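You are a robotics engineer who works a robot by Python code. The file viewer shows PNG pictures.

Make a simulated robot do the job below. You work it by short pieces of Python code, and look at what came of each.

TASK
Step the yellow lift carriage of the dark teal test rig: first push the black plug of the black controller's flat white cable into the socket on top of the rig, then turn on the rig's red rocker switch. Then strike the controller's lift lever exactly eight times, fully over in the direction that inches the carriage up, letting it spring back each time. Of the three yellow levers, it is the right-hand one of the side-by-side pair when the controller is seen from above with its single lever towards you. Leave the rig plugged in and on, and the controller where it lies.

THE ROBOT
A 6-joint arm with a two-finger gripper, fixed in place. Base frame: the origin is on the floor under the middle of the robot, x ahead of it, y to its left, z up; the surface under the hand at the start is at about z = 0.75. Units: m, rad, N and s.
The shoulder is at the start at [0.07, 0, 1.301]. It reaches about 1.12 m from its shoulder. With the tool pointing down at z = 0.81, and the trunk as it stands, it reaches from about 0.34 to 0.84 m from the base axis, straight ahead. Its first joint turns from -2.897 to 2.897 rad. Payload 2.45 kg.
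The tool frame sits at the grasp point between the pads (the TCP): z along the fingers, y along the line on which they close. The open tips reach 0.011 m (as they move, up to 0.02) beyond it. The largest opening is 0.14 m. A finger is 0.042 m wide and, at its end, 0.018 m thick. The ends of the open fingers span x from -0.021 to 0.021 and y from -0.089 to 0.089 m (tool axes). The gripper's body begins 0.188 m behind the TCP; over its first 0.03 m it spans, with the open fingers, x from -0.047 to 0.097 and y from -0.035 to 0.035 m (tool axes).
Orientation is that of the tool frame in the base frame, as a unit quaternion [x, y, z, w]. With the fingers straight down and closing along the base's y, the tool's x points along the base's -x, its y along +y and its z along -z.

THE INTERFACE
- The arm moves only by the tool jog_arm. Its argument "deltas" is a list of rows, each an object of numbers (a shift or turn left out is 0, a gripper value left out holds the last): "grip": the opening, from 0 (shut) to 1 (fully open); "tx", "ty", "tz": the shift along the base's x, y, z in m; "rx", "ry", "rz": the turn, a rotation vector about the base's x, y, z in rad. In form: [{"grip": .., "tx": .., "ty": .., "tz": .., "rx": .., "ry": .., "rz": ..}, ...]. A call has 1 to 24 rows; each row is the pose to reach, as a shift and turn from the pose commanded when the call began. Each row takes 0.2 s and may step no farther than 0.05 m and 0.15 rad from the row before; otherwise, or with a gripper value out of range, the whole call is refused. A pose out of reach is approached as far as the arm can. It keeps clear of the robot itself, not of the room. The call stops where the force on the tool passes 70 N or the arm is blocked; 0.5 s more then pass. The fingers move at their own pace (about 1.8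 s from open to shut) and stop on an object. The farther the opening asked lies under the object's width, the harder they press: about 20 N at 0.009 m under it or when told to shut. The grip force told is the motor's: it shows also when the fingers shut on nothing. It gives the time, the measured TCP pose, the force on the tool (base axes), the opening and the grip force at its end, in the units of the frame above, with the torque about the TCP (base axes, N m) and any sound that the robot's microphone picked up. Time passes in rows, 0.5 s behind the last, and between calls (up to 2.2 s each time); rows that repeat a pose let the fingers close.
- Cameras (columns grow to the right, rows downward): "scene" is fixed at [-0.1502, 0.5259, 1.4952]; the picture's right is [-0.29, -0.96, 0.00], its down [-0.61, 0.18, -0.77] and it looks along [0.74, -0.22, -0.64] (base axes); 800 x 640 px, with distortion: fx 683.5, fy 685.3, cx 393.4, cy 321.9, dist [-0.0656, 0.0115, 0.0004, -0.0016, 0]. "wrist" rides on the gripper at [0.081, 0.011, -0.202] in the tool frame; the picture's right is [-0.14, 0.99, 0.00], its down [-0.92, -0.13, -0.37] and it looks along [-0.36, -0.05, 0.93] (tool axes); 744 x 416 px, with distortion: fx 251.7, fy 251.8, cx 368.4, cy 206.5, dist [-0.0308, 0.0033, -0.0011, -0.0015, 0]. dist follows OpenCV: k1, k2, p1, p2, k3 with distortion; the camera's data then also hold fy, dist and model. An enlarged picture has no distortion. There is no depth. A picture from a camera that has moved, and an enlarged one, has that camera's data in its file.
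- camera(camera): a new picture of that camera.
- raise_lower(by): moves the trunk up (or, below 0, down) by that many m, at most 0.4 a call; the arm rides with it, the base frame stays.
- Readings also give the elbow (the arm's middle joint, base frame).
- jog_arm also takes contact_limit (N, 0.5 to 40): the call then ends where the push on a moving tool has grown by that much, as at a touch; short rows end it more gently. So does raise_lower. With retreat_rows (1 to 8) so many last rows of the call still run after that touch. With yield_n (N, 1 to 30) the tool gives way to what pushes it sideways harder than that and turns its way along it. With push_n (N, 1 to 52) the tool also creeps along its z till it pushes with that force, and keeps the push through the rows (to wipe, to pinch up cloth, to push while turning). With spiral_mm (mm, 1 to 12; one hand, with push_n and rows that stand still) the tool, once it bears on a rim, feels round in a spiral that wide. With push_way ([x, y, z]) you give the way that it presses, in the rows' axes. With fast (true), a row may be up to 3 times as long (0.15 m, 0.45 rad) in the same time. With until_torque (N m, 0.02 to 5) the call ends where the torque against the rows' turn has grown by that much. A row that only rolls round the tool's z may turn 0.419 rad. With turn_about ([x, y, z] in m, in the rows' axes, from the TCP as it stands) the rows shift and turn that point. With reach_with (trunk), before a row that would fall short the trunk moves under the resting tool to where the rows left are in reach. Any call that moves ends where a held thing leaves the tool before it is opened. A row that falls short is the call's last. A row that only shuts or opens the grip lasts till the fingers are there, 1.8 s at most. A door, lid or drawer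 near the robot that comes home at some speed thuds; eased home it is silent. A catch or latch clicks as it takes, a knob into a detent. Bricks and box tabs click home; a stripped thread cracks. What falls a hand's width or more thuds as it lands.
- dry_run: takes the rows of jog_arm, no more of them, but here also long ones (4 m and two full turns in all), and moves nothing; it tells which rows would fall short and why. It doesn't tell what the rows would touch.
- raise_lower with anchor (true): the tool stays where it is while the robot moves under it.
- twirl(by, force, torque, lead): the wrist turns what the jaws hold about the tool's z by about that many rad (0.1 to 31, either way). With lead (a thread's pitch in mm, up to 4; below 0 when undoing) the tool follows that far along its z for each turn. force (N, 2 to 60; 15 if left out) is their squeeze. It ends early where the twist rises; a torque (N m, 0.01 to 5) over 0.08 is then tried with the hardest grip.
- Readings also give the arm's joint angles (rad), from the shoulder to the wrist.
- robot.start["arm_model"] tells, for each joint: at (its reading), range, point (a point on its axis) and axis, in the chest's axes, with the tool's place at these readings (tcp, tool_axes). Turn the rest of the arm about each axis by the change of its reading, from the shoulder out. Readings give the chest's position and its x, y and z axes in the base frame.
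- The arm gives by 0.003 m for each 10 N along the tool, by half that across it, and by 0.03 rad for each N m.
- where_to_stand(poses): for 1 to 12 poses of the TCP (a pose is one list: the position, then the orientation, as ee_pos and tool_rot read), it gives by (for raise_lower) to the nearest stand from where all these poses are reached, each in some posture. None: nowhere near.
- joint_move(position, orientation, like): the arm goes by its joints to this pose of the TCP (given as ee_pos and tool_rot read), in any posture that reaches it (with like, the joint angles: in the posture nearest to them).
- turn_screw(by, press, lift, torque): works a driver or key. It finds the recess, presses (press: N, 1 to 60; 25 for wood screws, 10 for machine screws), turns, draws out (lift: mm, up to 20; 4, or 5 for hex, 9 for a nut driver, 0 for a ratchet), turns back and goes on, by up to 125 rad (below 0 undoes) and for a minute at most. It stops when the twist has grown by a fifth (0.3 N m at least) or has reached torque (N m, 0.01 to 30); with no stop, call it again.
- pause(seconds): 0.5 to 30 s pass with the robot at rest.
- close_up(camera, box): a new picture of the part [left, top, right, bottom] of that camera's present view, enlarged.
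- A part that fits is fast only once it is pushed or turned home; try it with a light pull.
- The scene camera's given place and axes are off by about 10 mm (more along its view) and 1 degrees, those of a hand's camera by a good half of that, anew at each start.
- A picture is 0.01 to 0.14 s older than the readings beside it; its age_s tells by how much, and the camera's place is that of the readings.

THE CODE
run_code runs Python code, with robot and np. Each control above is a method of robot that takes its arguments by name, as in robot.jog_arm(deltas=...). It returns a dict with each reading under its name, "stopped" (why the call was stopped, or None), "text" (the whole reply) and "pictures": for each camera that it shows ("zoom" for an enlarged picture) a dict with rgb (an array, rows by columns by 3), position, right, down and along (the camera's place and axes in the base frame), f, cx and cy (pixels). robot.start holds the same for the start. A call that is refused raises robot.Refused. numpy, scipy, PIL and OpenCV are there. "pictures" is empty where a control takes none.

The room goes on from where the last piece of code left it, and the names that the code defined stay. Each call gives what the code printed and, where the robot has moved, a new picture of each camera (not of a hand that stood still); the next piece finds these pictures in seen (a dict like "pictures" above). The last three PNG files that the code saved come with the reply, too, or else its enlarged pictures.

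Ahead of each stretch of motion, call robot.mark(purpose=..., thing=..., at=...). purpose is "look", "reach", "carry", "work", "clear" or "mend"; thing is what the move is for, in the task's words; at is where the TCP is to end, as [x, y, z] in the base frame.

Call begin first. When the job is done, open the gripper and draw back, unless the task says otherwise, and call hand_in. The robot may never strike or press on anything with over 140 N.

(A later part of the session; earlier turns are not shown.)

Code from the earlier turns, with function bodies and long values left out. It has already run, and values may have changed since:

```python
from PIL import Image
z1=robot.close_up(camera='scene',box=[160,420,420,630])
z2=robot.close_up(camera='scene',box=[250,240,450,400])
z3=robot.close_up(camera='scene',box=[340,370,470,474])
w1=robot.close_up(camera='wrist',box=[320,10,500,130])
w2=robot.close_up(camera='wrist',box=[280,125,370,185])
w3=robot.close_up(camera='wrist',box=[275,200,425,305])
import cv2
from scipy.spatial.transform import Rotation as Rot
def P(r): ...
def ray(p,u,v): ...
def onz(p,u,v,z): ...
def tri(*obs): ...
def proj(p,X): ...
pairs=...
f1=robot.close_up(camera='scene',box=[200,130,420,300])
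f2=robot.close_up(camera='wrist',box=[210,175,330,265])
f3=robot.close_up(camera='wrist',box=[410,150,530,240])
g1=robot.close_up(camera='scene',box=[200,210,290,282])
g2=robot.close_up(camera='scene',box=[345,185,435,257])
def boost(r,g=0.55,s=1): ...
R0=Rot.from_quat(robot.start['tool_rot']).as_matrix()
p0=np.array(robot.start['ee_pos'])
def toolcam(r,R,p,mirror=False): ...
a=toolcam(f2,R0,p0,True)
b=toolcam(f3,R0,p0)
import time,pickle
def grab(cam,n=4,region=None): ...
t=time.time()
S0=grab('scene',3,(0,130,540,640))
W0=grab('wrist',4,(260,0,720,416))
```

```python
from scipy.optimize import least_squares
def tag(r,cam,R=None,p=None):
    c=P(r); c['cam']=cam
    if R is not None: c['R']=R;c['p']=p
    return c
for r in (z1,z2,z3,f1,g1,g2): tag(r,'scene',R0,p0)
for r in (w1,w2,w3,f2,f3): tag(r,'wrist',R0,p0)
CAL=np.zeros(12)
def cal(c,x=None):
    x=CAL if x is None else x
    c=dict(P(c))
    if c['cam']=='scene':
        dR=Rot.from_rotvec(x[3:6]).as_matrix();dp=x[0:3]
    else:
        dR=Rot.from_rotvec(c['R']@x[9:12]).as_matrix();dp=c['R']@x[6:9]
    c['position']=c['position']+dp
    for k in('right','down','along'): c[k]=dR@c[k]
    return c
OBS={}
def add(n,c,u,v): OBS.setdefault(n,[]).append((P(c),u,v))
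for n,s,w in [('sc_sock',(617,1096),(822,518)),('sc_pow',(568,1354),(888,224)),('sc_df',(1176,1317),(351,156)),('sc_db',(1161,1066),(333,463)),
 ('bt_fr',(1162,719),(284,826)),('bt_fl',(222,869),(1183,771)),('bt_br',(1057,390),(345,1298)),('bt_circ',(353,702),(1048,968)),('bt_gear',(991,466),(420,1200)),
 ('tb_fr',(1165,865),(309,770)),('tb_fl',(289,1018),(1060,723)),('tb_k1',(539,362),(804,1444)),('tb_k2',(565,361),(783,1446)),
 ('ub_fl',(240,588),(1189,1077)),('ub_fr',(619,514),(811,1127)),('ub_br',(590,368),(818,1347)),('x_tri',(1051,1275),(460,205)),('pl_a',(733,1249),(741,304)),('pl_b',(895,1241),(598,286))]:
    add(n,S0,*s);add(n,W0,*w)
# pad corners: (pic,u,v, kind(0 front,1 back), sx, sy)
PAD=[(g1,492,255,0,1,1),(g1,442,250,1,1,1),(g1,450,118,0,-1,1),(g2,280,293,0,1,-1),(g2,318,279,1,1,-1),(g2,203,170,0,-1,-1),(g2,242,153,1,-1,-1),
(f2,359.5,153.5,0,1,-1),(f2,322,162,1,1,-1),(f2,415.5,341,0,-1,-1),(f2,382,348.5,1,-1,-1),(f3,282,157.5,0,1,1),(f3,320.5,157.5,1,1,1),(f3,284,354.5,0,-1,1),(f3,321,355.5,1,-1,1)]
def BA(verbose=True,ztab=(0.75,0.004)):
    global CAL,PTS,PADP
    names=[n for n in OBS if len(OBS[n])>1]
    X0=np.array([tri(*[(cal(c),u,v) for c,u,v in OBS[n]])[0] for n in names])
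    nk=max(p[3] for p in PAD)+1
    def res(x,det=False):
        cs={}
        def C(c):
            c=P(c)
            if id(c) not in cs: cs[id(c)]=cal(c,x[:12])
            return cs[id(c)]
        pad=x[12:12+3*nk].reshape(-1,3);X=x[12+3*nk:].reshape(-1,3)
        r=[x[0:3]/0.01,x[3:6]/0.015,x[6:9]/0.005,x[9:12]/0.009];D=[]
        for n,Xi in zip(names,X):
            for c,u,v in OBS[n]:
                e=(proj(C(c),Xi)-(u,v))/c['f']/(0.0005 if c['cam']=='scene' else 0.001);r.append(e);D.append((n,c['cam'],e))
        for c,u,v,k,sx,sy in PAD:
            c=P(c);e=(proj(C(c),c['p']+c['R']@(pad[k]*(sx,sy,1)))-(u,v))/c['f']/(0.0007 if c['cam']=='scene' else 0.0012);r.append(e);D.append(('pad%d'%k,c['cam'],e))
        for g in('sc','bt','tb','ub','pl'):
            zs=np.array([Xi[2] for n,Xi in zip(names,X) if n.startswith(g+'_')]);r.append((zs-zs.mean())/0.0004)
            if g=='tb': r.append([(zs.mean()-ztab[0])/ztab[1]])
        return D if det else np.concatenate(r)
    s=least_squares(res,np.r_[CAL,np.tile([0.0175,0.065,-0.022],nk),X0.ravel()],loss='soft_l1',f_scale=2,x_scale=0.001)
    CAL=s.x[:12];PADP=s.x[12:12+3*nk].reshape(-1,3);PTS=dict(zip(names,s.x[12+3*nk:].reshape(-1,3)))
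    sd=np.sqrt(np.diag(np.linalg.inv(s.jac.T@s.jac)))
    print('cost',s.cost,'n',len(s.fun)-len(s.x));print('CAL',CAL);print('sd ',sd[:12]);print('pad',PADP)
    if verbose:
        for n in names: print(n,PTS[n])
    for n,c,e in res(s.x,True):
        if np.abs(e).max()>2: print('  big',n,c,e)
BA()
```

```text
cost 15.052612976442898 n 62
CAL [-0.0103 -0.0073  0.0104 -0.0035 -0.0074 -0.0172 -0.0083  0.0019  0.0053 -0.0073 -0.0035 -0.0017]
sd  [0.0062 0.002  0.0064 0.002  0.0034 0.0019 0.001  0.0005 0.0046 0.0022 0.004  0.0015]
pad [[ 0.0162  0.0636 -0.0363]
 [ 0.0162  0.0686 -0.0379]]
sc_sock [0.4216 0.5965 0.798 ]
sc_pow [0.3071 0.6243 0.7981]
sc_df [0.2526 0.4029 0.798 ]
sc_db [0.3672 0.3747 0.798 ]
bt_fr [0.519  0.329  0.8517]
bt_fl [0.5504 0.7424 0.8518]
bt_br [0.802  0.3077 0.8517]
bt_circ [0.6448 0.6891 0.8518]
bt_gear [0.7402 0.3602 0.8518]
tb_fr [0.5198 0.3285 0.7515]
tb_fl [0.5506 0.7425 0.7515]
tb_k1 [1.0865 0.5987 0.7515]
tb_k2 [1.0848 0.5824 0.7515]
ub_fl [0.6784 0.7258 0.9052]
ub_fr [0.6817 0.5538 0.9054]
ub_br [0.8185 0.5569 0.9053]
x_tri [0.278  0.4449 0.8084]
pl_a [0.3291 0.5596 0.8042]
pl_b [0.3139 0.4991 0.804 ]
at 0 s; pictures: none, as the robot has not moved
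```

```python
def T(*obs): return tri(*[(cal(c),u,v) for c,u,v in obs])
for k,v in pairs.items():
    if len(v)>1: print(k,*T(*v))
print('shoulder1',*T((z3,286,397),(w2,389,213)));print('shoulder2',*T((z3,305,440),(w2,379,168)))
print('tower top', *T((S0,753,945),(W0,724,508)),*T((S0,855,940),(W0,626,498)))
for n,s,w in [('bl',(136,220),(526,342)),('br',(189,218),(488,338)),('fr',(186,247),(492,308)),('fl',(133,249),(532,312))]: print('sock',n,*T((z1,*s),(w1,*w)))
cs=np.array([(1250,934),(1268,925),(1283,901),(1300,878),(1322,858),(1327,835),(1305,788),(1270,730),(1235,672),(1200,628),(1160,594),(1120,583),(1070,577)],float)
cw=np.array([(242,672),(222,678),(205,697),(185,712),(162,725),(153,748),(163,795),(187,860),(213,925),(250,985),(290,1007),(340,1020)],float)
def dens(c,n=40): return np.vstack([np.linspace(a,b,n,endpoint=False) for a,b in zip(c[:-1],c[1:])])
cwd=dens(cw);Sc,Wc=cal(S0),cal(W0)
for s in cs:
    rr=[tri((Sc,*s),(Wc,*w)) for w in cwd];e=np.array([r[1][0] for r in rr])
    idx=[i for i in range(len(e)) if e[i]<0.003 and e[i]<=e[max(0,i-15):i+16].min()]
    print(s,[ (rr[i][0].round(3),round(e[i],4)) for i in idx])
print('pad far',*[R0.T@(T(*o)[0]-p0) for o in [((g2,355,497),(f2,369,98)),]])
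k1=robot.close_up(camera='scene',box=[375,420,415,452]);k2=robot.close_up(camera='scene',box=[190,483,230,515]);k3=robot.close_up(camera='wrist',box=[432,91,472,114])
for r in(k1,k2): tag(r,'scene')
tag(k3,'wrist',R0,p0)
Image.fromarray(np.hstack([boost(k1),boost(k2)])).save('a.png');Image.fromarray(boost(k3)).save('b.png')
```

```text
screw sock [0.4218 0.5965 0.798 ] [0.0001 0.0001]
screw power [0.3071 0.6243 0.7984] [0. 0.]
screw dialfront [0.2526 0.4031 0.7985] [0.0002 0.0002]
screw dialback [0.3669 0.3748 0.7987] [0.0002 0.0002]
lamp [0.2984 0.5556 0.7996] [0.0002 0.0002]
sock [0.3966 0.5793 0.8051] [0.0003 0.0003]
sw I [0.3411 0.5926 0.8085] [0.0001 0.0001]
sw O [0.3261 0.5962 0.8051] [0.0001 0.0001]
plate a [0.3292 0.5596 0.8044] [0.0001 0.0001]
plate b [0.314  0.499  0.8038] [0.0002 0.0002]
plug tip1 [0.4651 0.3351 0.7581] [0.0002 0.0002]
plug tip2 [0.4534 0.335  0.7584] [0.0002 0.0002]
plug back1 [0.467  0.3062 0.7598] [0.0002 0.0002]
plug back2 [0.4532 0.3059 0.7596] [0.0003 0.0003]
lift [0.6101 0.3859 0.925 ] [0.0002 0.0002]
turn [0.6295 0.39   0.9224] [0. 0.]
single [0.608  0.4275 0.9111] [0.0002 0.0002]
shoulder1 [0.4666 0.3276 0.7596] [0.0001 0.0001]
shoulder2 [0.4528 0.3273 0.7596] [0.0001 0.0001]
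tower top [0.4059 0.529  0.8865] [0.0004 0.0004] [0.3969 0.4912 0.8862] [0.0005 0.0005]
sock bl [0.4065 0.5882 0.8053] [0. 0.]
sock br [0.4015 0.5675 0.8046] [0.0003 0.0003]
sock fr [0.3868 0.57   0.8051] [0.0001 0.0001]
sock fl [0.3916 0.5909 0.8062] [0.0002 0.0002]
[1250.  934.] [(array([0.461, 0.304, 0.755]), np.float64(0.0)), (array([0.983, 0.123, 0.125]), np.float64(0.0002))]
[1268.  925.] [(array([0.462, 0.294, 0.757]), np.float64(0.0001)), (array([0.938, 0.122, 0.185]), np.float64(0.0))]
[1283.  901.] [(array([0.469, 0.284, 0.763]), np.float64(0.0)), (array([0.869, 0.135, 0.292]), np.float64(0.0001))]
[1300.  878.] [(array([0.474, 0.274, 0.771]), np.float64(0.0)), (array([0.748, 0.169, 0.455]), np.float64(0.0))]
[1322.  858.] [(array([0.479, 0.261, 0.776]), np.float64(0.0)), (array([0.603, 0.211, 0.635]), np.float64(0.0))]
[1327.  835.] [(array([0.489, 0.255, 0.78 ]), np.float64(0.0)), (array([0.515, 0.244, 0.751]), np.float64(0.0))]
[1305.  788.] [(array([0.477, 0.272, 0.829]), np.float64(0.0)), (array([0.521, 0.255, 0.782]), np.float64(0.0))]
[1270.  730.] [(array([0.457, 0.297, 0.89 ]), np.float64(0.0001)), (array([0.55 , 0.264, 0.798]), np.float64(0.0))]
[1235.  672.] [(array([0.447, 0.317, 0.939]), np.float64(0.0)), (array([0.571, 0.276, 0.822]), np.float64(0.0))]
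[1200.  628.] [(array([0.437, 0.335, 0.976]), np.float64(0.0)), (array([0.59 , 0.288, 0.839]), np.float64(0.0))]
[1160.  594.] [(array([0.425, 0.355, 1.007]), np.float64(0.0)), (array([0.603, 0.305, 0.855]), np.float64(0.0))]
[1120.  583.] [(array([0.613, 0.323, 0.859]), np.float64(0.0001))]
[1070.  577.] []
pad far [ 0.0162 -0.0729 -0.0069]
at 0 s; pictures: a.png, b.png
```

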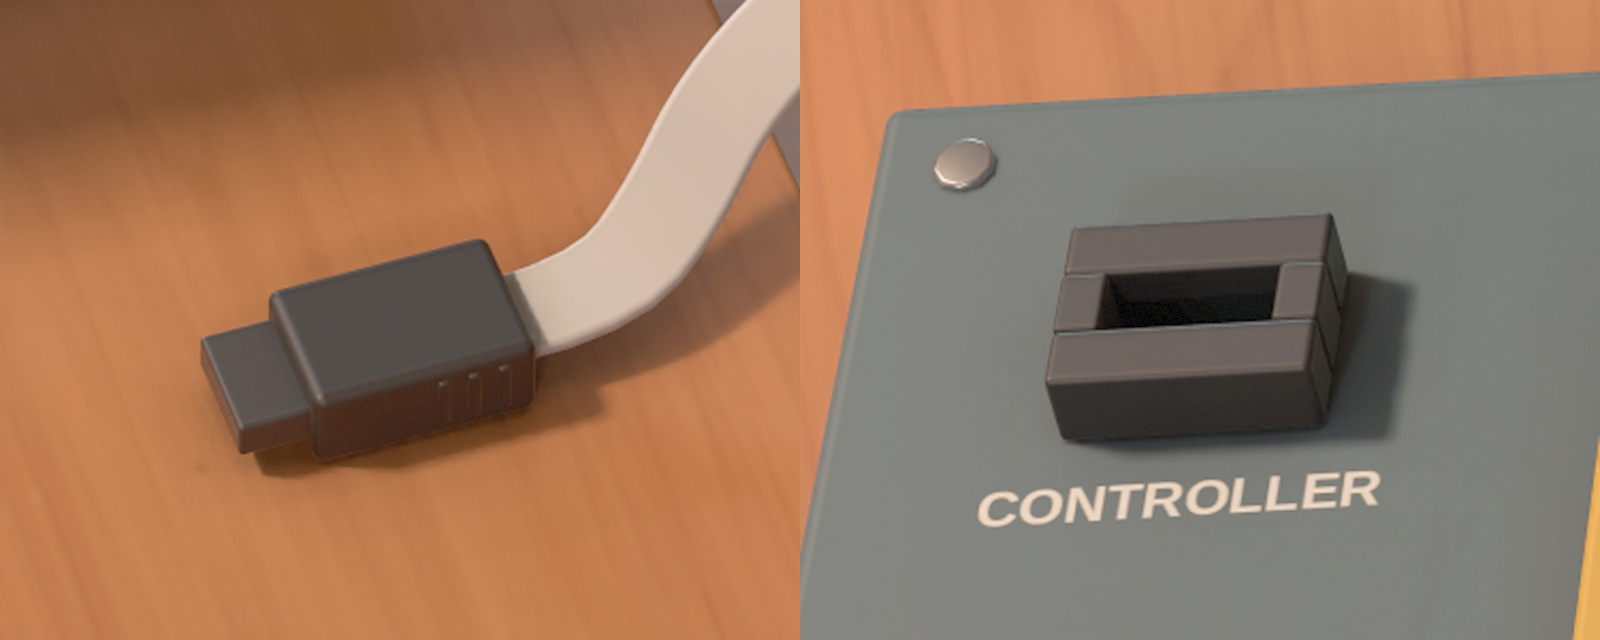

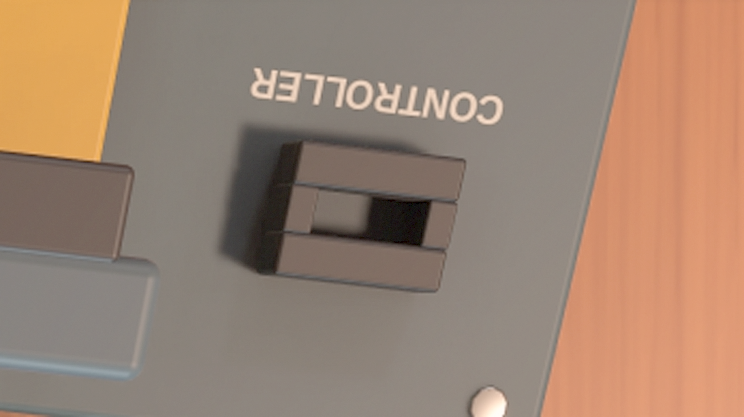

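```python
def draw(r,pts=(),lines=(),spheres=(),s=1,g=0.55):
    im=boost(r,g,s).copy();c=cal(r)
    q=lambda X:tuple(np.round(((proj(c,X)+0.5)*s-0.5)*16).astype(int))
    for X in pts: cv2.circle(im,q(X),32,(255,0,255),-1,cv2.LINE_AA,4)
    for a,b in lines: cv2.line(im,q(a),q(b),(0,255,255),1,cv2.LINE_AA,4)
    for X,rad in spheres:
        d=X-c['position'];d/=np.linalg.norm(d);e1=np.cross(d,[0,0,1.]);e1/=np.linalg.norm(e1);e2=np.cross(d,e1)
        cv2.polylines(im,[np.array([q(X+rad*(np.cos(t)*e1+np.sin(t)*e2)) for t in np.linspace(0,6.283,50)])],True,(255,255,0),1,cv2.LINE_AA,4)
    return im
sp=[(p0+R0@np.array([sx*0.012,sy*0.08,0.002]),0.009) for sx in(1,-1) for sy in(1,-1)]
Image.fromarray(np.hstack([draw(g1,spheres=sp),draw(g2,spheres=sp)])).save('a.png')
Image.fromarray(np.hstack([draw(f2,spheres=sp,s=2)[:,300:1000],draw(f3,spheres=sp,s=2)[:,400:1100]])).save('b.png')
def Rtool(n,w,th):
    n=np.array(n,float);w=np.array(w,float);n/=np.linalg.norm(n);w/=np.linalg.norm(w)
    z=np.sin(th)*n-np.cos(th)*w;x=np.cos(th)*n+np.sin(th)*w
    return np.c_[x,np.cross(z,x),z]
U=np.array([0.2384,0.9712,0]);V=np.array([0.9712,-0.2384,0]);Z=np.array([0,0,1.])
for th in(45,60,65):
    Rp=Rtool([-0.02,1,0],Z,np.radians(th));Ri=Rtool(-Z,-V,np.radians(th))
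    print(th,robot.where_to_stand(poses=[[0.46,0.31,0.776,*Rot.from_matrix(Rp).as_quat()],[0.38,0.583,0.825,*Rot.from_matrix(Ri).as_quat()],[0.38,0.583,0.95,*Rot.from_matrix(Ri).as_quat()]])['text'])
    rv=Rot.from_matrix(Rp@R0.T).as_rotvec();d=np.array([0.46,0.31,0.776])-p0
    print(robot.dry_run(deltas=[dict(tx=d[0],ty=d[1],tz=d[2],rx=rv[0],ry=rv[1],rz=rv[2])])['text'])
```

```text
45 by: -0.1
every row is in reach
60 by: -0.1
every row is in reach
65 by: -0.1
every row is in reach
at 0 s; pictures: scene, wrist, a.png, b.png
```

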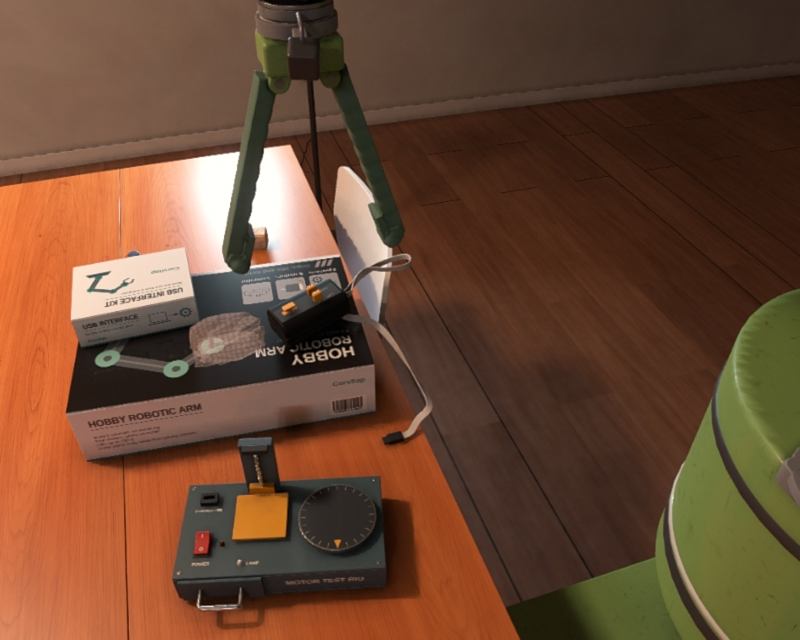

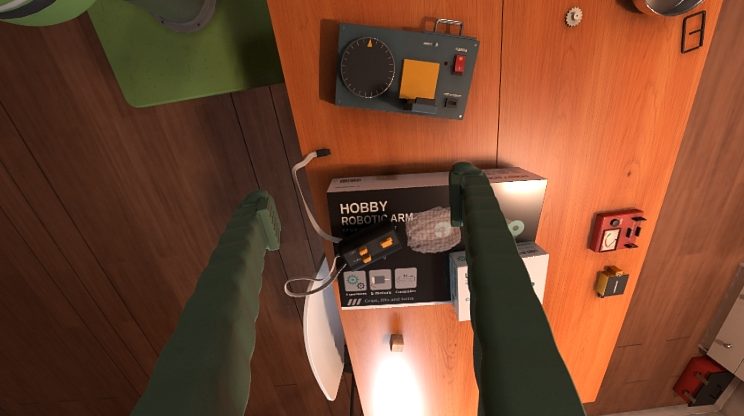

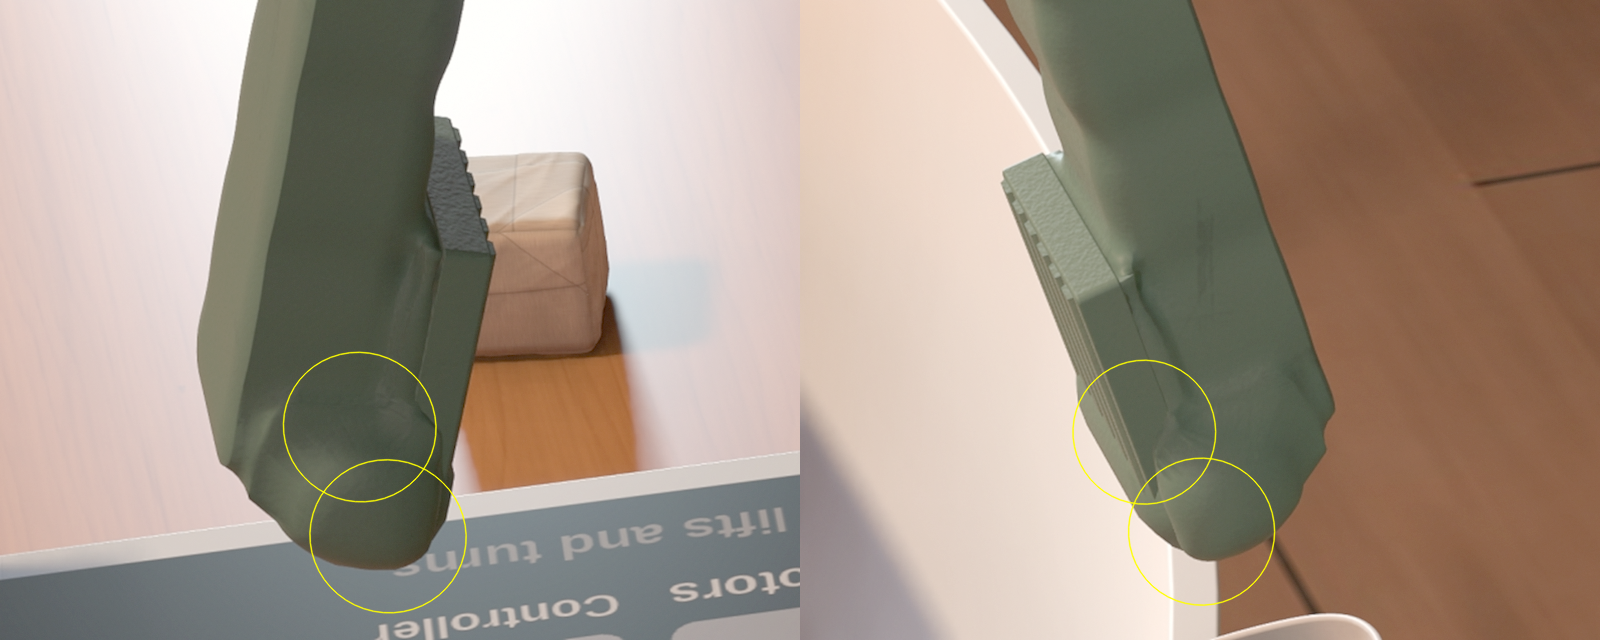

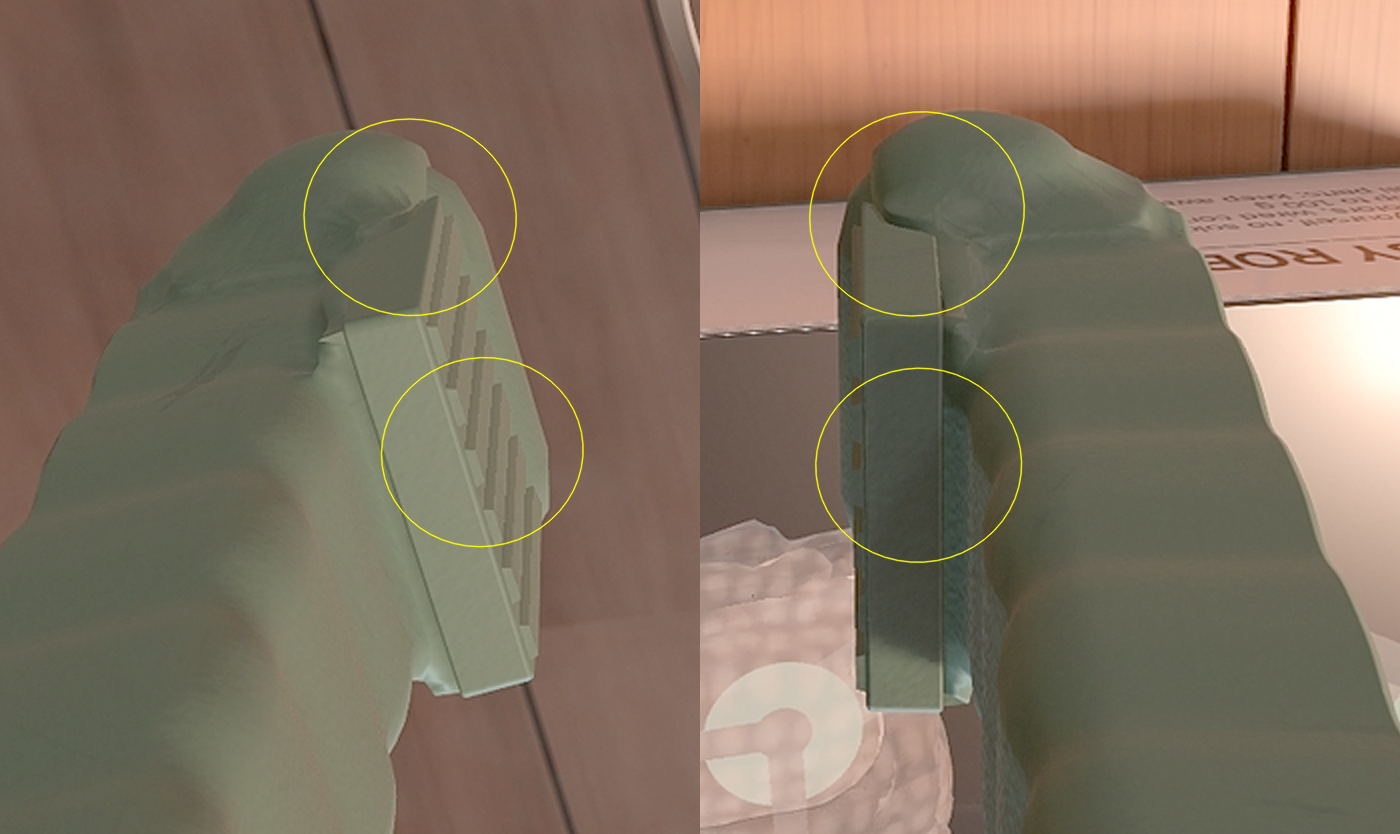

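```python
AM=robot.start['arm_model'];ST=dict(robot.start)
def FK(q,chest=None):
    chest=np.array(ST['chest position'] if chest is None else chest)
    R=np.eye(3);t=np.zeros(3);pts=[]
    for i in range(7):
        a=np.array(AM['axis'][i]);pt=np.array(AM['point'][i]);pts.append(R@pt+t+chest)
        Ri=Rot.from_rotvec(a*(q[i]-AM['at'][i])).as_matrix();t=t+R@(pt-Ri@pt);R=R@Ri
    return R@np.array(AM['tcp'])+t+chest,R@np.array(AM['tool_axes']).T,np.array(pts)
def IK(p,R,q0,chest=None):
    def f(q):
        a,b,_=FK(q,chest);return np.r_[a-p,0.3*Rot.from_matrix(b@R.T).as_rotvec(),q[2],1e-4*(q-q0)]
    s=least_squares(f,q0);return s.x,np.linalg.norm(s.fun[:6])
def slerp(Ra,Rb,t): return Rot.from_rotvec(t*Rot.from_matrix(Rb@Ra.T).as_rotvec()).as_matrix()@Ra
th=np.radians(55)
Rp=Rtool([-0.02,1,0],Z,th);Ri=Rtool(-Z,-V,th)
way=[(p0,R0),(np.array([0.46,0.30,0.83]),Rp),(np.array([0.46,0.31,0.776]),Rp),(np.array([0.46,0.33,0.88]),Rp),(np.array([0.40,0.583,0.93]),Ri),(np.array([0.38,0.583,0.825]),Ri)]
q=np.array(AM['at'])
for (pa,Ra),(pb,Rb) in zip(way[:-1],way[1:]):
    for t in(0.25,0.5,0.75,1):
        q,e=IK(pa+(pb-pa)*t,slerp(Ra,Rb,t),q);print(q.round(2),round(e,4),FK(q)[2][5].round(3))
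    print()
def rowsof(ps,pc,Rc):
    out=[]
    for w in ps:
        d=w[0]-pc;rv=Rot.from_matrix(w[1]@Rc.T).as_rotvec()
        r=dict(tx=float(d[0]),ty=float(d[1]),tz=float(d[2]),rx=float(rv[0]),ry=float(rv[1]),rz=float(rv[2]))
        if len(w)>2 and w[2] is not None: r['grip']=float(w[2])
        out.append(r)
    return out
print(robot.dry_run(deltas=rowsof(way[1:],p0,R0))['text'])
for p,R in way[1:]: print(robot.where_to_stand(poses=[[*p,*Rot.from_matrix(R).as_quat()]])['text'])
```

```text
[-0.63  0.6  -0.    1.88  0.42  0.7   0.66] 0.0 [0.502 0.314 1.341]
[-0.44  0.74  0.    1.99  0.97  0.64  0.3 ] 0.0 [0.522 0.211 1.243]
[-0.26  0.96 -0.    2.05  1.45  0.76 -0.02] 0.0 [0.509 0.115 1.131]
[-0.1   1.24  0.    2.03  1.73  0.98 -0.15] 0.0 [0.465 0.038 1.014]

[-0.1   1.27 -0.    2.01  1.74  0.98 -0.16] 0.0 [0.465 0.04  1.   ]
[-0.11  1.3   0.    1.98  1.75  0.98 -0.17] 0.0 [0.465 0.043 0.987]
[-0.11  1.34  0.    1.95  1.76  0.98 -0.17] 0.0 [0.465 0.045 0.973]
[-0.12  1.37  0.    1.92  1.77  0.98 -0.18] 0.0 [0.465 0.048 0.96 ]

[-0.13  1.31  0.    1.97  1.78  0.98 -0.16] 0.0 [0.465 0.053 0.986]
[-0.15  1.24 -0.    2.02  1.78  0.98 -0.15] 0.0 [0.465 0.058 1.012]
[-0.16  1.18  0.    2.07  1.78  0.98 -0.12] 0.0 [0.465 0.063 1.038]
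[-0.17  1.11  0.    2.11  1.77  0.97 -0.09] 0.0 [0.465 0.068 1.064]

[-0.5   0.9  -0.    2.13  1.9   0.58 -0.18] 0.0 [0.45  0.206 1.152]
[-0.83  0.81  0.    2.02  1.47  0.13  0.26] 0.0 [0.397 0.359 1.208]
[-1.12  0.87 -0.    1.77  2.43 -0.41 -0.81] 0.0 [0.316 0.506 1.221]
[-1.33  1.05  0.    1.44  2.28 -0.86 -0.92] 0.0 [0.222 0.627 1.192]

[-1.34  1.1   0.    1.43  2.27 -0.84 -0.89] 0.0 [0.217 0.627 1.166]
[-1.35  1.15  0.    1.41  2.25 -0.83 -0.85] 0.0 [0.212 0.627 1.14 ]
[-1.36  1.2  -0.    1.38  2.24 -0.82 -0.82] 0.0 [0.207 0.627 1.113]
[-1.36  1.25  0.    1.35  2.23 -0.81 -0.8 ] 0.0 [0.202 0.627 1.087]

every row is in reach
by: 0.0
by: 0.0
by: 0.0
by: -0.1
by: -0.1
at 0 s; pictures: scene, wrist
```

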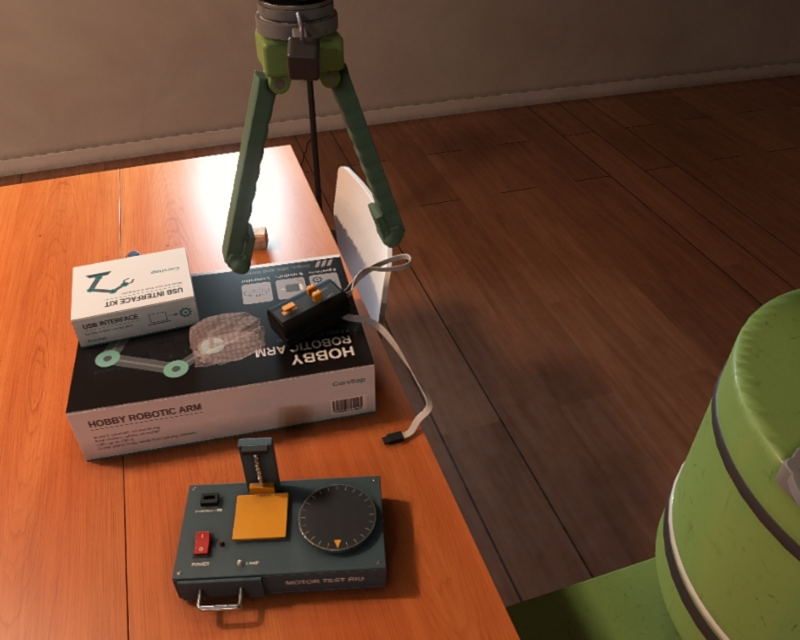

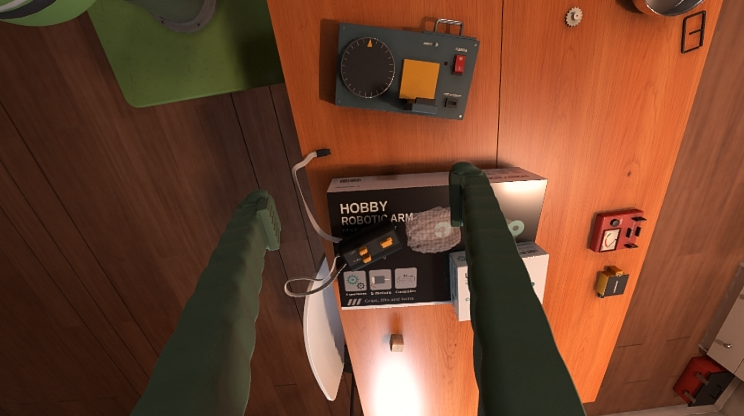

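```python
qa,_=IK(way[3][0],Rp,np.array([-0.17,1.11,0,2.11,1.77,0.97,-0.09]))
qb,e=IK(way[4][0],Ri,np.array([-1.33,1.05,0,1.44,-0.86,0.86,2.22]));print(qb,e)
mid=[]
for t in np.linspace(0,1,9)[1:]:
    _,R,_=FK(qa+(qb-qa)*t);p=way[3][0]+(way[4][0]-way[3][0])*t;mid.append((p,R))
    n=R@np.array([np.cos(th),0,np.sin(th)]);print(p,'z',R[:,2].round(2),'nose',n.round(2),'y',R[:,1].round(2),IK(p,R,qa+(qb-qa)*t)[0].round(2))
print(robot.dry_run(deltas=rowsof(way[1:4]+mid+way[5:],p0,R0))['text'])
```

```text
[-1.333   1.0495  0.      1.4423 -0.8568  0.8615  2.2188] 1.98437566025459e-10
[0.4525 0.3616 0.8862] z [-0.34  0.74 -0.58] nose [-0.32  0.95 -0.01] y [ 0.94  0.32 -0.15] [-0.25  1.14 -0.    1.81  1.26  1.01  0.41]
[0.445  0.3932 0.8925] z [-0.59  0.52 -0.62] nose [-0.59  0.8  -0.09] y [ 0.79  0.55 -0.28] [-0.38  1.19 -0.    1.49  0.88  1.16  0.81]
[0.4375 0.4249 0.8988] z [-0.69  0.22 -0.7 ] nose [-0.78  0.58 -0.23] y [ 0.62  0.68 -0.39] [-0.54  1.26  0.    1.18  0.59  1.34  1.1 ]
[0.43   0.4565 0.905 ] z [-0.61 -0.09 -0.78] nose [-0.86  0.31 -0.41] y [ 0.49  0.73 -0.47] [-0.72  1.33  0.    0.92  0.34  1.49  1.3 ]
[0.4225 0.4881 0.9113] z [-0.39 -0.32 -0.86] nose [-0.78  0.06 -0.62] y [ 0.43  0.76 -0.48] [-0.89  1.34  0.    0.79  0.1   1.53  1.42]
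[0.415  0.5197 0.9175] z [-0.07 -0.42 -0.91] nose [-0.58 -0.11 -0.81] y [ 0.41  0.82 -0.41] [-1.06  1.26  0.    0.9  -0.15  1.39  1.56]
[0.4075 0.5514 0.9238] z [ 0.28 -0.35 -0.89] nose [-0.28 -0.14 -0.95] y [ 0.36  0.9  -0.24] [-1.21  1.15 -0.    1.15 -0.43  1.13  1.79]
[0.4   0.583 0.93 ] z [ 0.56 -0.14 -0.82] nose [-0.  0. -1.] y [0.24 0.97 0.  ] [-1.33  1.05  0.    1.44 -0.86  0.86  2.22]
every row is in reach
at 0 s; pictures: scene, wrist
```

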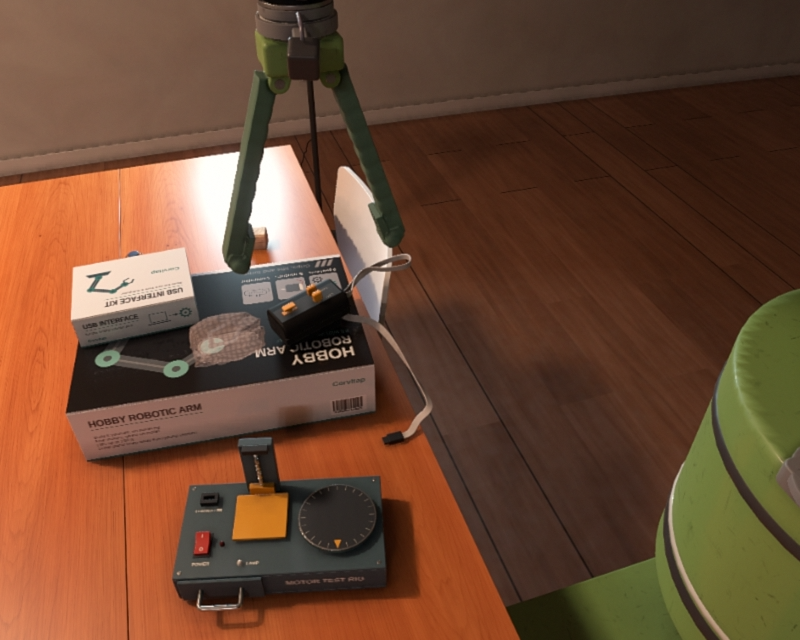

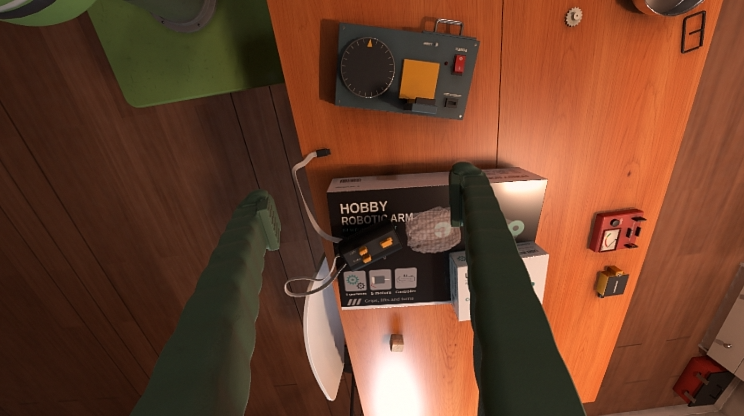

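```python
CP,CR=p0.copy(),R0.copy()
def pose(r=None):
    r=r or ST; return np.array(r['ee_pos']),Rot.from_quat(r['tool_rot']).as_matrix()
def send(ps,quiet=False,**kw):
    global CP,CR,ST
    r=robot.jog_arm(deltas=rowsof(ps,CP,CR),**kw);ST=r
    if r['stopped'] or 'push_n' in kw or 'yield_n' in kw: CP,CR=pose(r)
    else: CP,CR=ps[-1][0].copy(),ps[-1][1].copy()
    if not quiet: print(r['text']);print('stopped:',r['stopped'],'| err',pose(r)[0]-ps[-1][0],Rot.from_matrix(pose(r)[1]@ps[-1][1].T).as_rotvec())
    return r
def ease(n,a=0.25):
    t=(np.arange(n)+0.5)/n;v=np.minimum(1,np.minimum(t,1-t)/a);return np.cumsum(v)/v.sum()
def line(p,R,n,grip=None,a=0.25,frm=None):
    pa,Ra=frm if frm else (CP,CR)
    return [(pa+(np.array(p)-pa)*t,slerp(Ra,R,t),grip) for t in ease(n,a)]
def shot(cam,box):
    p,R=pose();return tag(robot.close_up(camera=cam,box=[int(b) for b in box]),cam,R,p)
def big(cam,n,region=None):
    p,R=pose();c=grab(cam,n,region);c['R']=R;c['p']=p;return c
def full(cam):
    p,R=pose();c=robot.camera(camera=cam)['pictures'][cam];c.update(cam=cam,R=R,p=p);return c
def at(cam,X,zoom=6):
    c=cal(full(cam));u,v=proj(c,X);W,H=(800,640) if cam=='scene' else (744,416)
    w,h=W/zoom/2,H/zoom/2;u=np.clip(u,w,W-w);v=np.clip(v,h,H-h)
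    return shot(cam,[u-w,v-h,u+w,v+h])
tgt=np.array([0.46,0.308,0.825])
robot.mark(purpose='reach',thing='black plug',at=[0.46,0.312,0.777])
r=send(line(tgt,Rp,18,grip=0.23))
```

```text
time_s: 3.9
ee_pos: [0.4616, 0.3103, 0.8256]
tool_rot: [0.62, 0.631, 0.326, -0.333]
ft_force: [-0.1, 0.0, 0.2]
ft_torque: [-0.02, 0.01, 0.0]
gripper_width: 0.0316
finger_force: 0.0
joint angles: [-0.113, 1.253, 0.0, 2.016, 1.751, 0.984, -0.152]
elbow: [0.4721, 0.0466, 1.3931]
joints allow a turn about the tool's z of: [3.142, -2.793]
trunk travel left (down, up): [-0.111, 0.119]
chest position: [0.0399, -0.0001, 1.3012]
chest axes: [[1.0, 0.0, -0.0001], [0.0, 1.0, 0.0001], [0.0001, -0.0001, 1.0]]
stopped: None | err [0.0016 0.0023 0.0006] [ 0.0097  0.0017 -0.0016]
at 4 s; pictures: scene, wrist
```

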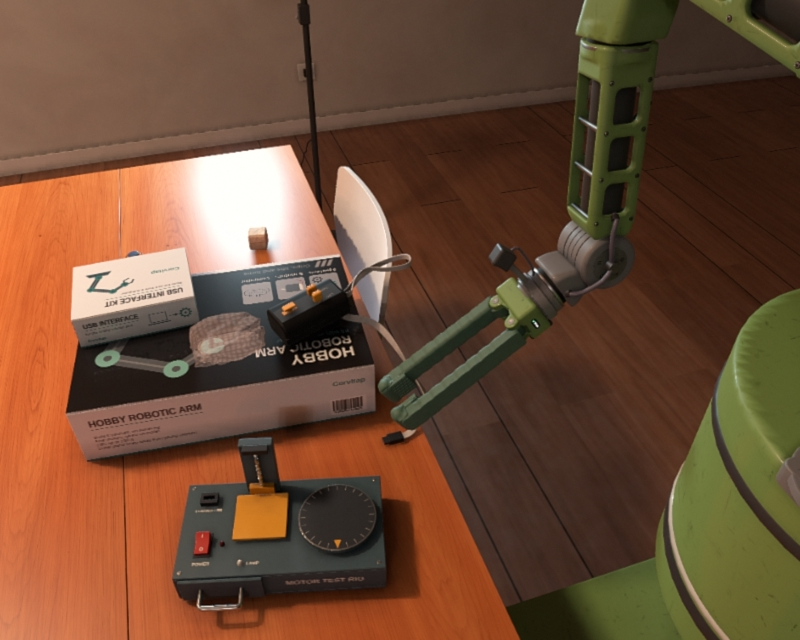

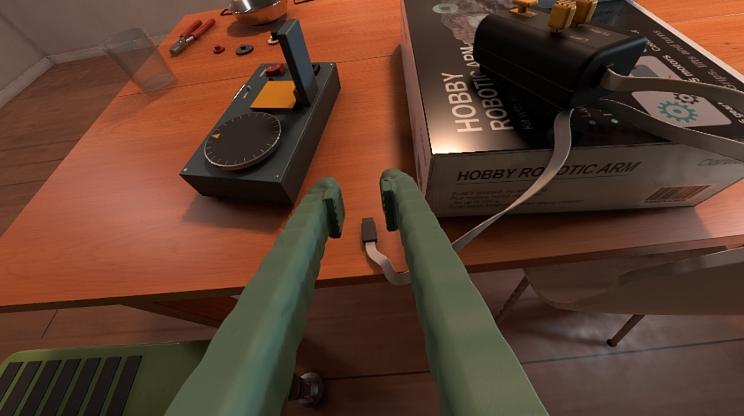

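```python
W1=big('wrist',3,(80,0,744,300))
c=full('wrist');p1,R1=pose();print(R1.T@(c['position']-p1),R1.T@c['along'],R1.T@c['right']);print(R0.T@(W0['position']-p0),R0.T@W0['along'],R0.T@W0['right'])
h1=shot('scene',[360,362,470,450]);h2=shot('wrist',[290,160,450,250])
Image.fromarray(boost(W1,0.75)).save('a.png');Image.fromarray(boost(h1,s=2)).save('b.png');Image.fromarray(boost(h2,s=2)).save('c.png')
```

```text
[ 0.0805  0.0113 -0.2016] [-0.3682 -0.0502  0.9284] [-0.1362  0.9907 -0.0004]
[ 0.0797  0.012  -0.2028] [-0.3628 -0.051   0.9304] [-0.138   0.9904  0.0006]
at 4 s; pictures: b.png, c.png
```

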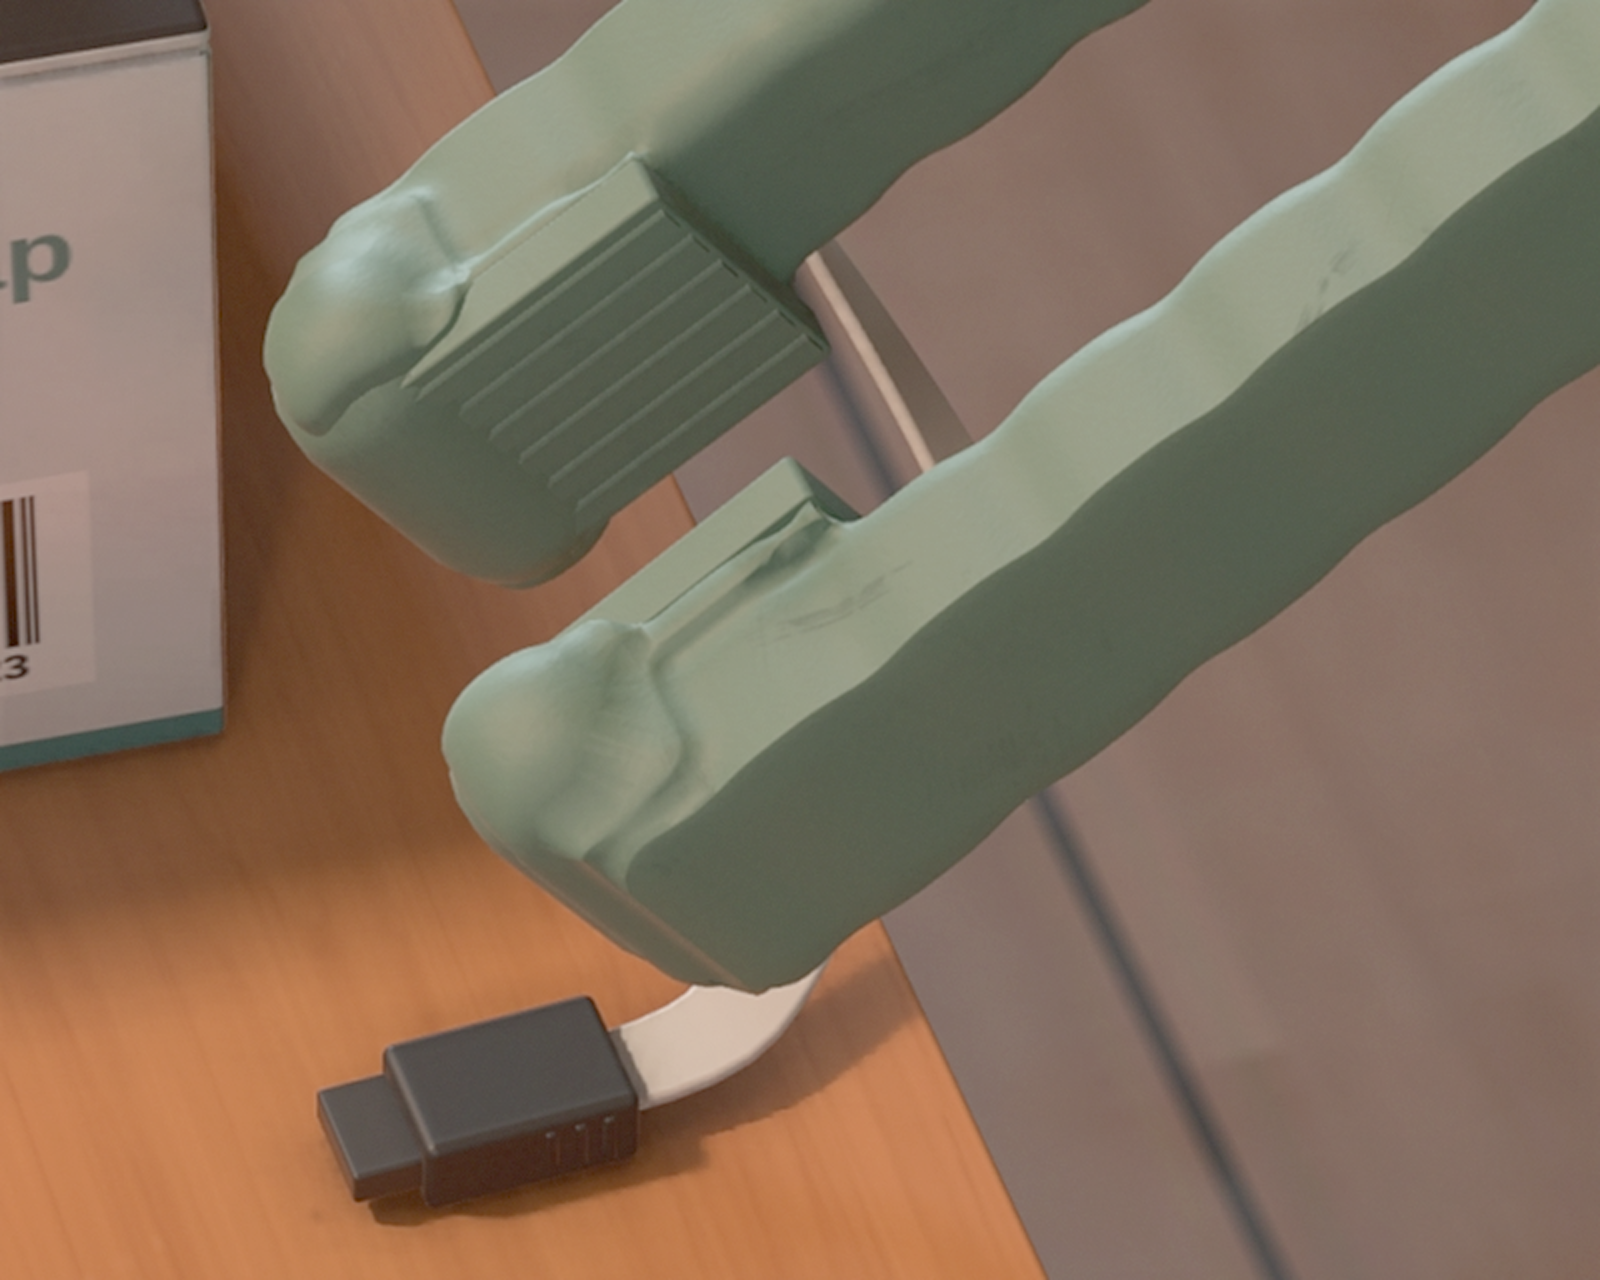

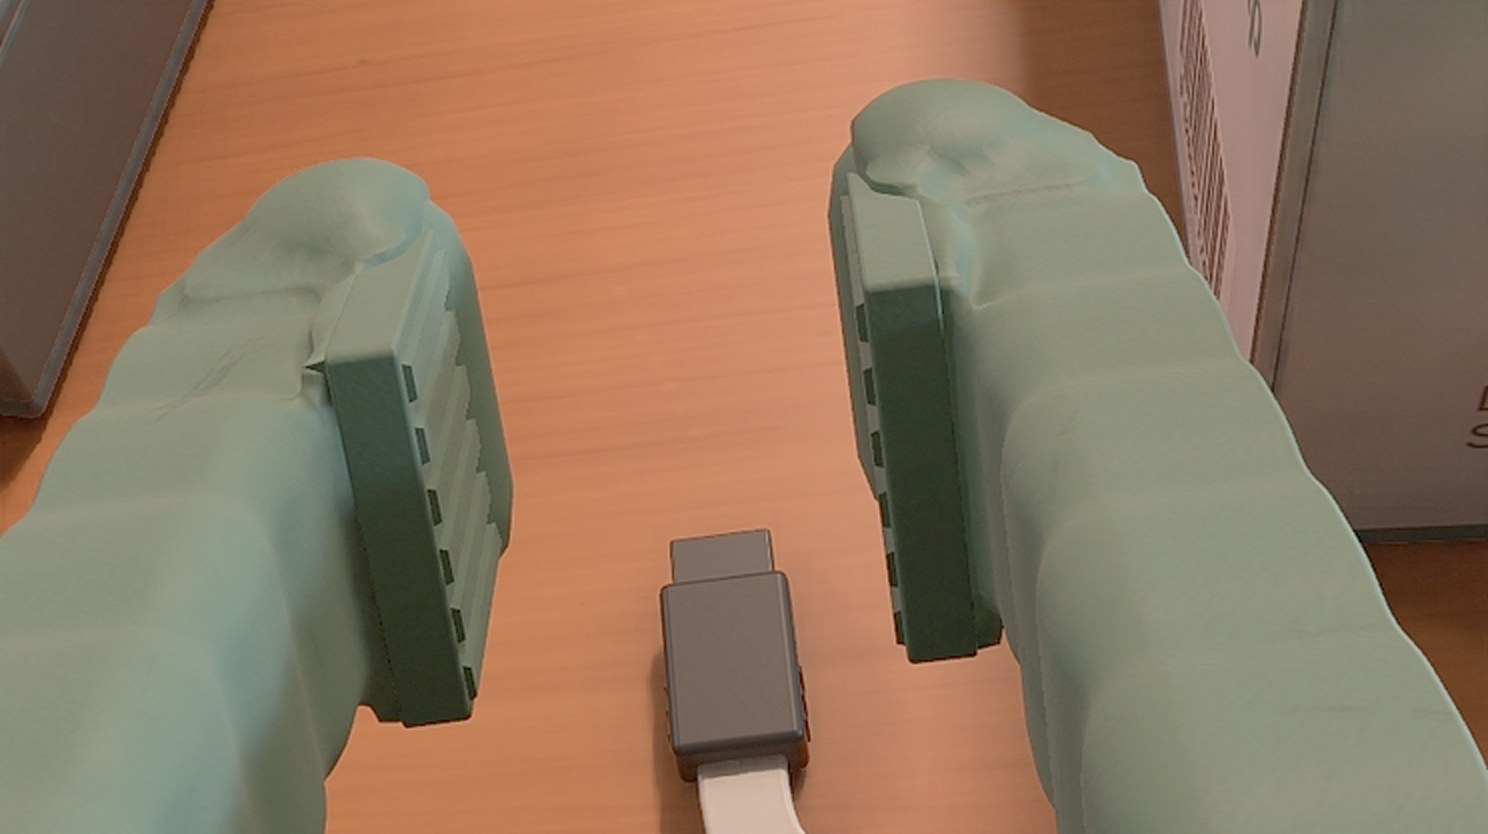

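```python
Image.fromarray(boost(W1,0.75)).save('w1.png')
pf0,Rf0,_=FK(np.array(AM['at']),robot.start['chest position'])
def camR(c): return np.c_[c['right'],c['down'],c['along']]
HE_R=Rf0.T@camR(W0);HE_p=Rf0.T@(W0['position']-pf0)
def toolfromcam(c):
    R=Rot.from_matrix(camR(c)@HE_R.T).as_matrix();return c['position']-R@HE_p,R
pf,Rf,_=FK(np.array(ST['joint angles']));pc,Rc=toolfromcam(W1)
print(p1,pf,pc);print(Rot.from_matrix(Rf@R1.T).as_rotvec(),Rot.from_matrix(Rc@R1.T).as_rotvec(),ST['tool_rot'],ST['joint angles'])
for n,X in PTS.items(): print(n,proj(cal(W1),X).round())
```

```text
[0.4616 0.3103 0.8256] [0.4612 0.3081 0.8254] [0.4615 0.3102 0.825 ]
[-0.0031 -0.0011 -0.0002] [-0.0036 -0.0013  0.0008] [0.62, 0.631, 0.326, -0.333] [-0.113, 1.253, 0.0, 2.016, 1.751, 0.984, -0.152]
sc_sock [791. 238.]
sc_pow [587. 241.]
sc_df [355. 555.]
sc_db [631. 575.]
bt_fr [1092.  506.]
bt_fl [1000.  -28.]
bt_br [2391.  415.]
bt_circ [1198.  -25.]
bt_gear [1907.  317.]
tb_fr [1068.  703.]
tb_fl [1001.  168.]
tb_k1 [2056.  143.]
tb_k2 [2081.  158.]
ub_fl [1271. -206.]
ub_fr [1443. -116.]
ub_br [1847. -186.]
x_tri [431. 454.]
pl_a [602. 291.]
pl_b [548. 370.]
at 4 s; pictures: none, as the robot has not moved
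```

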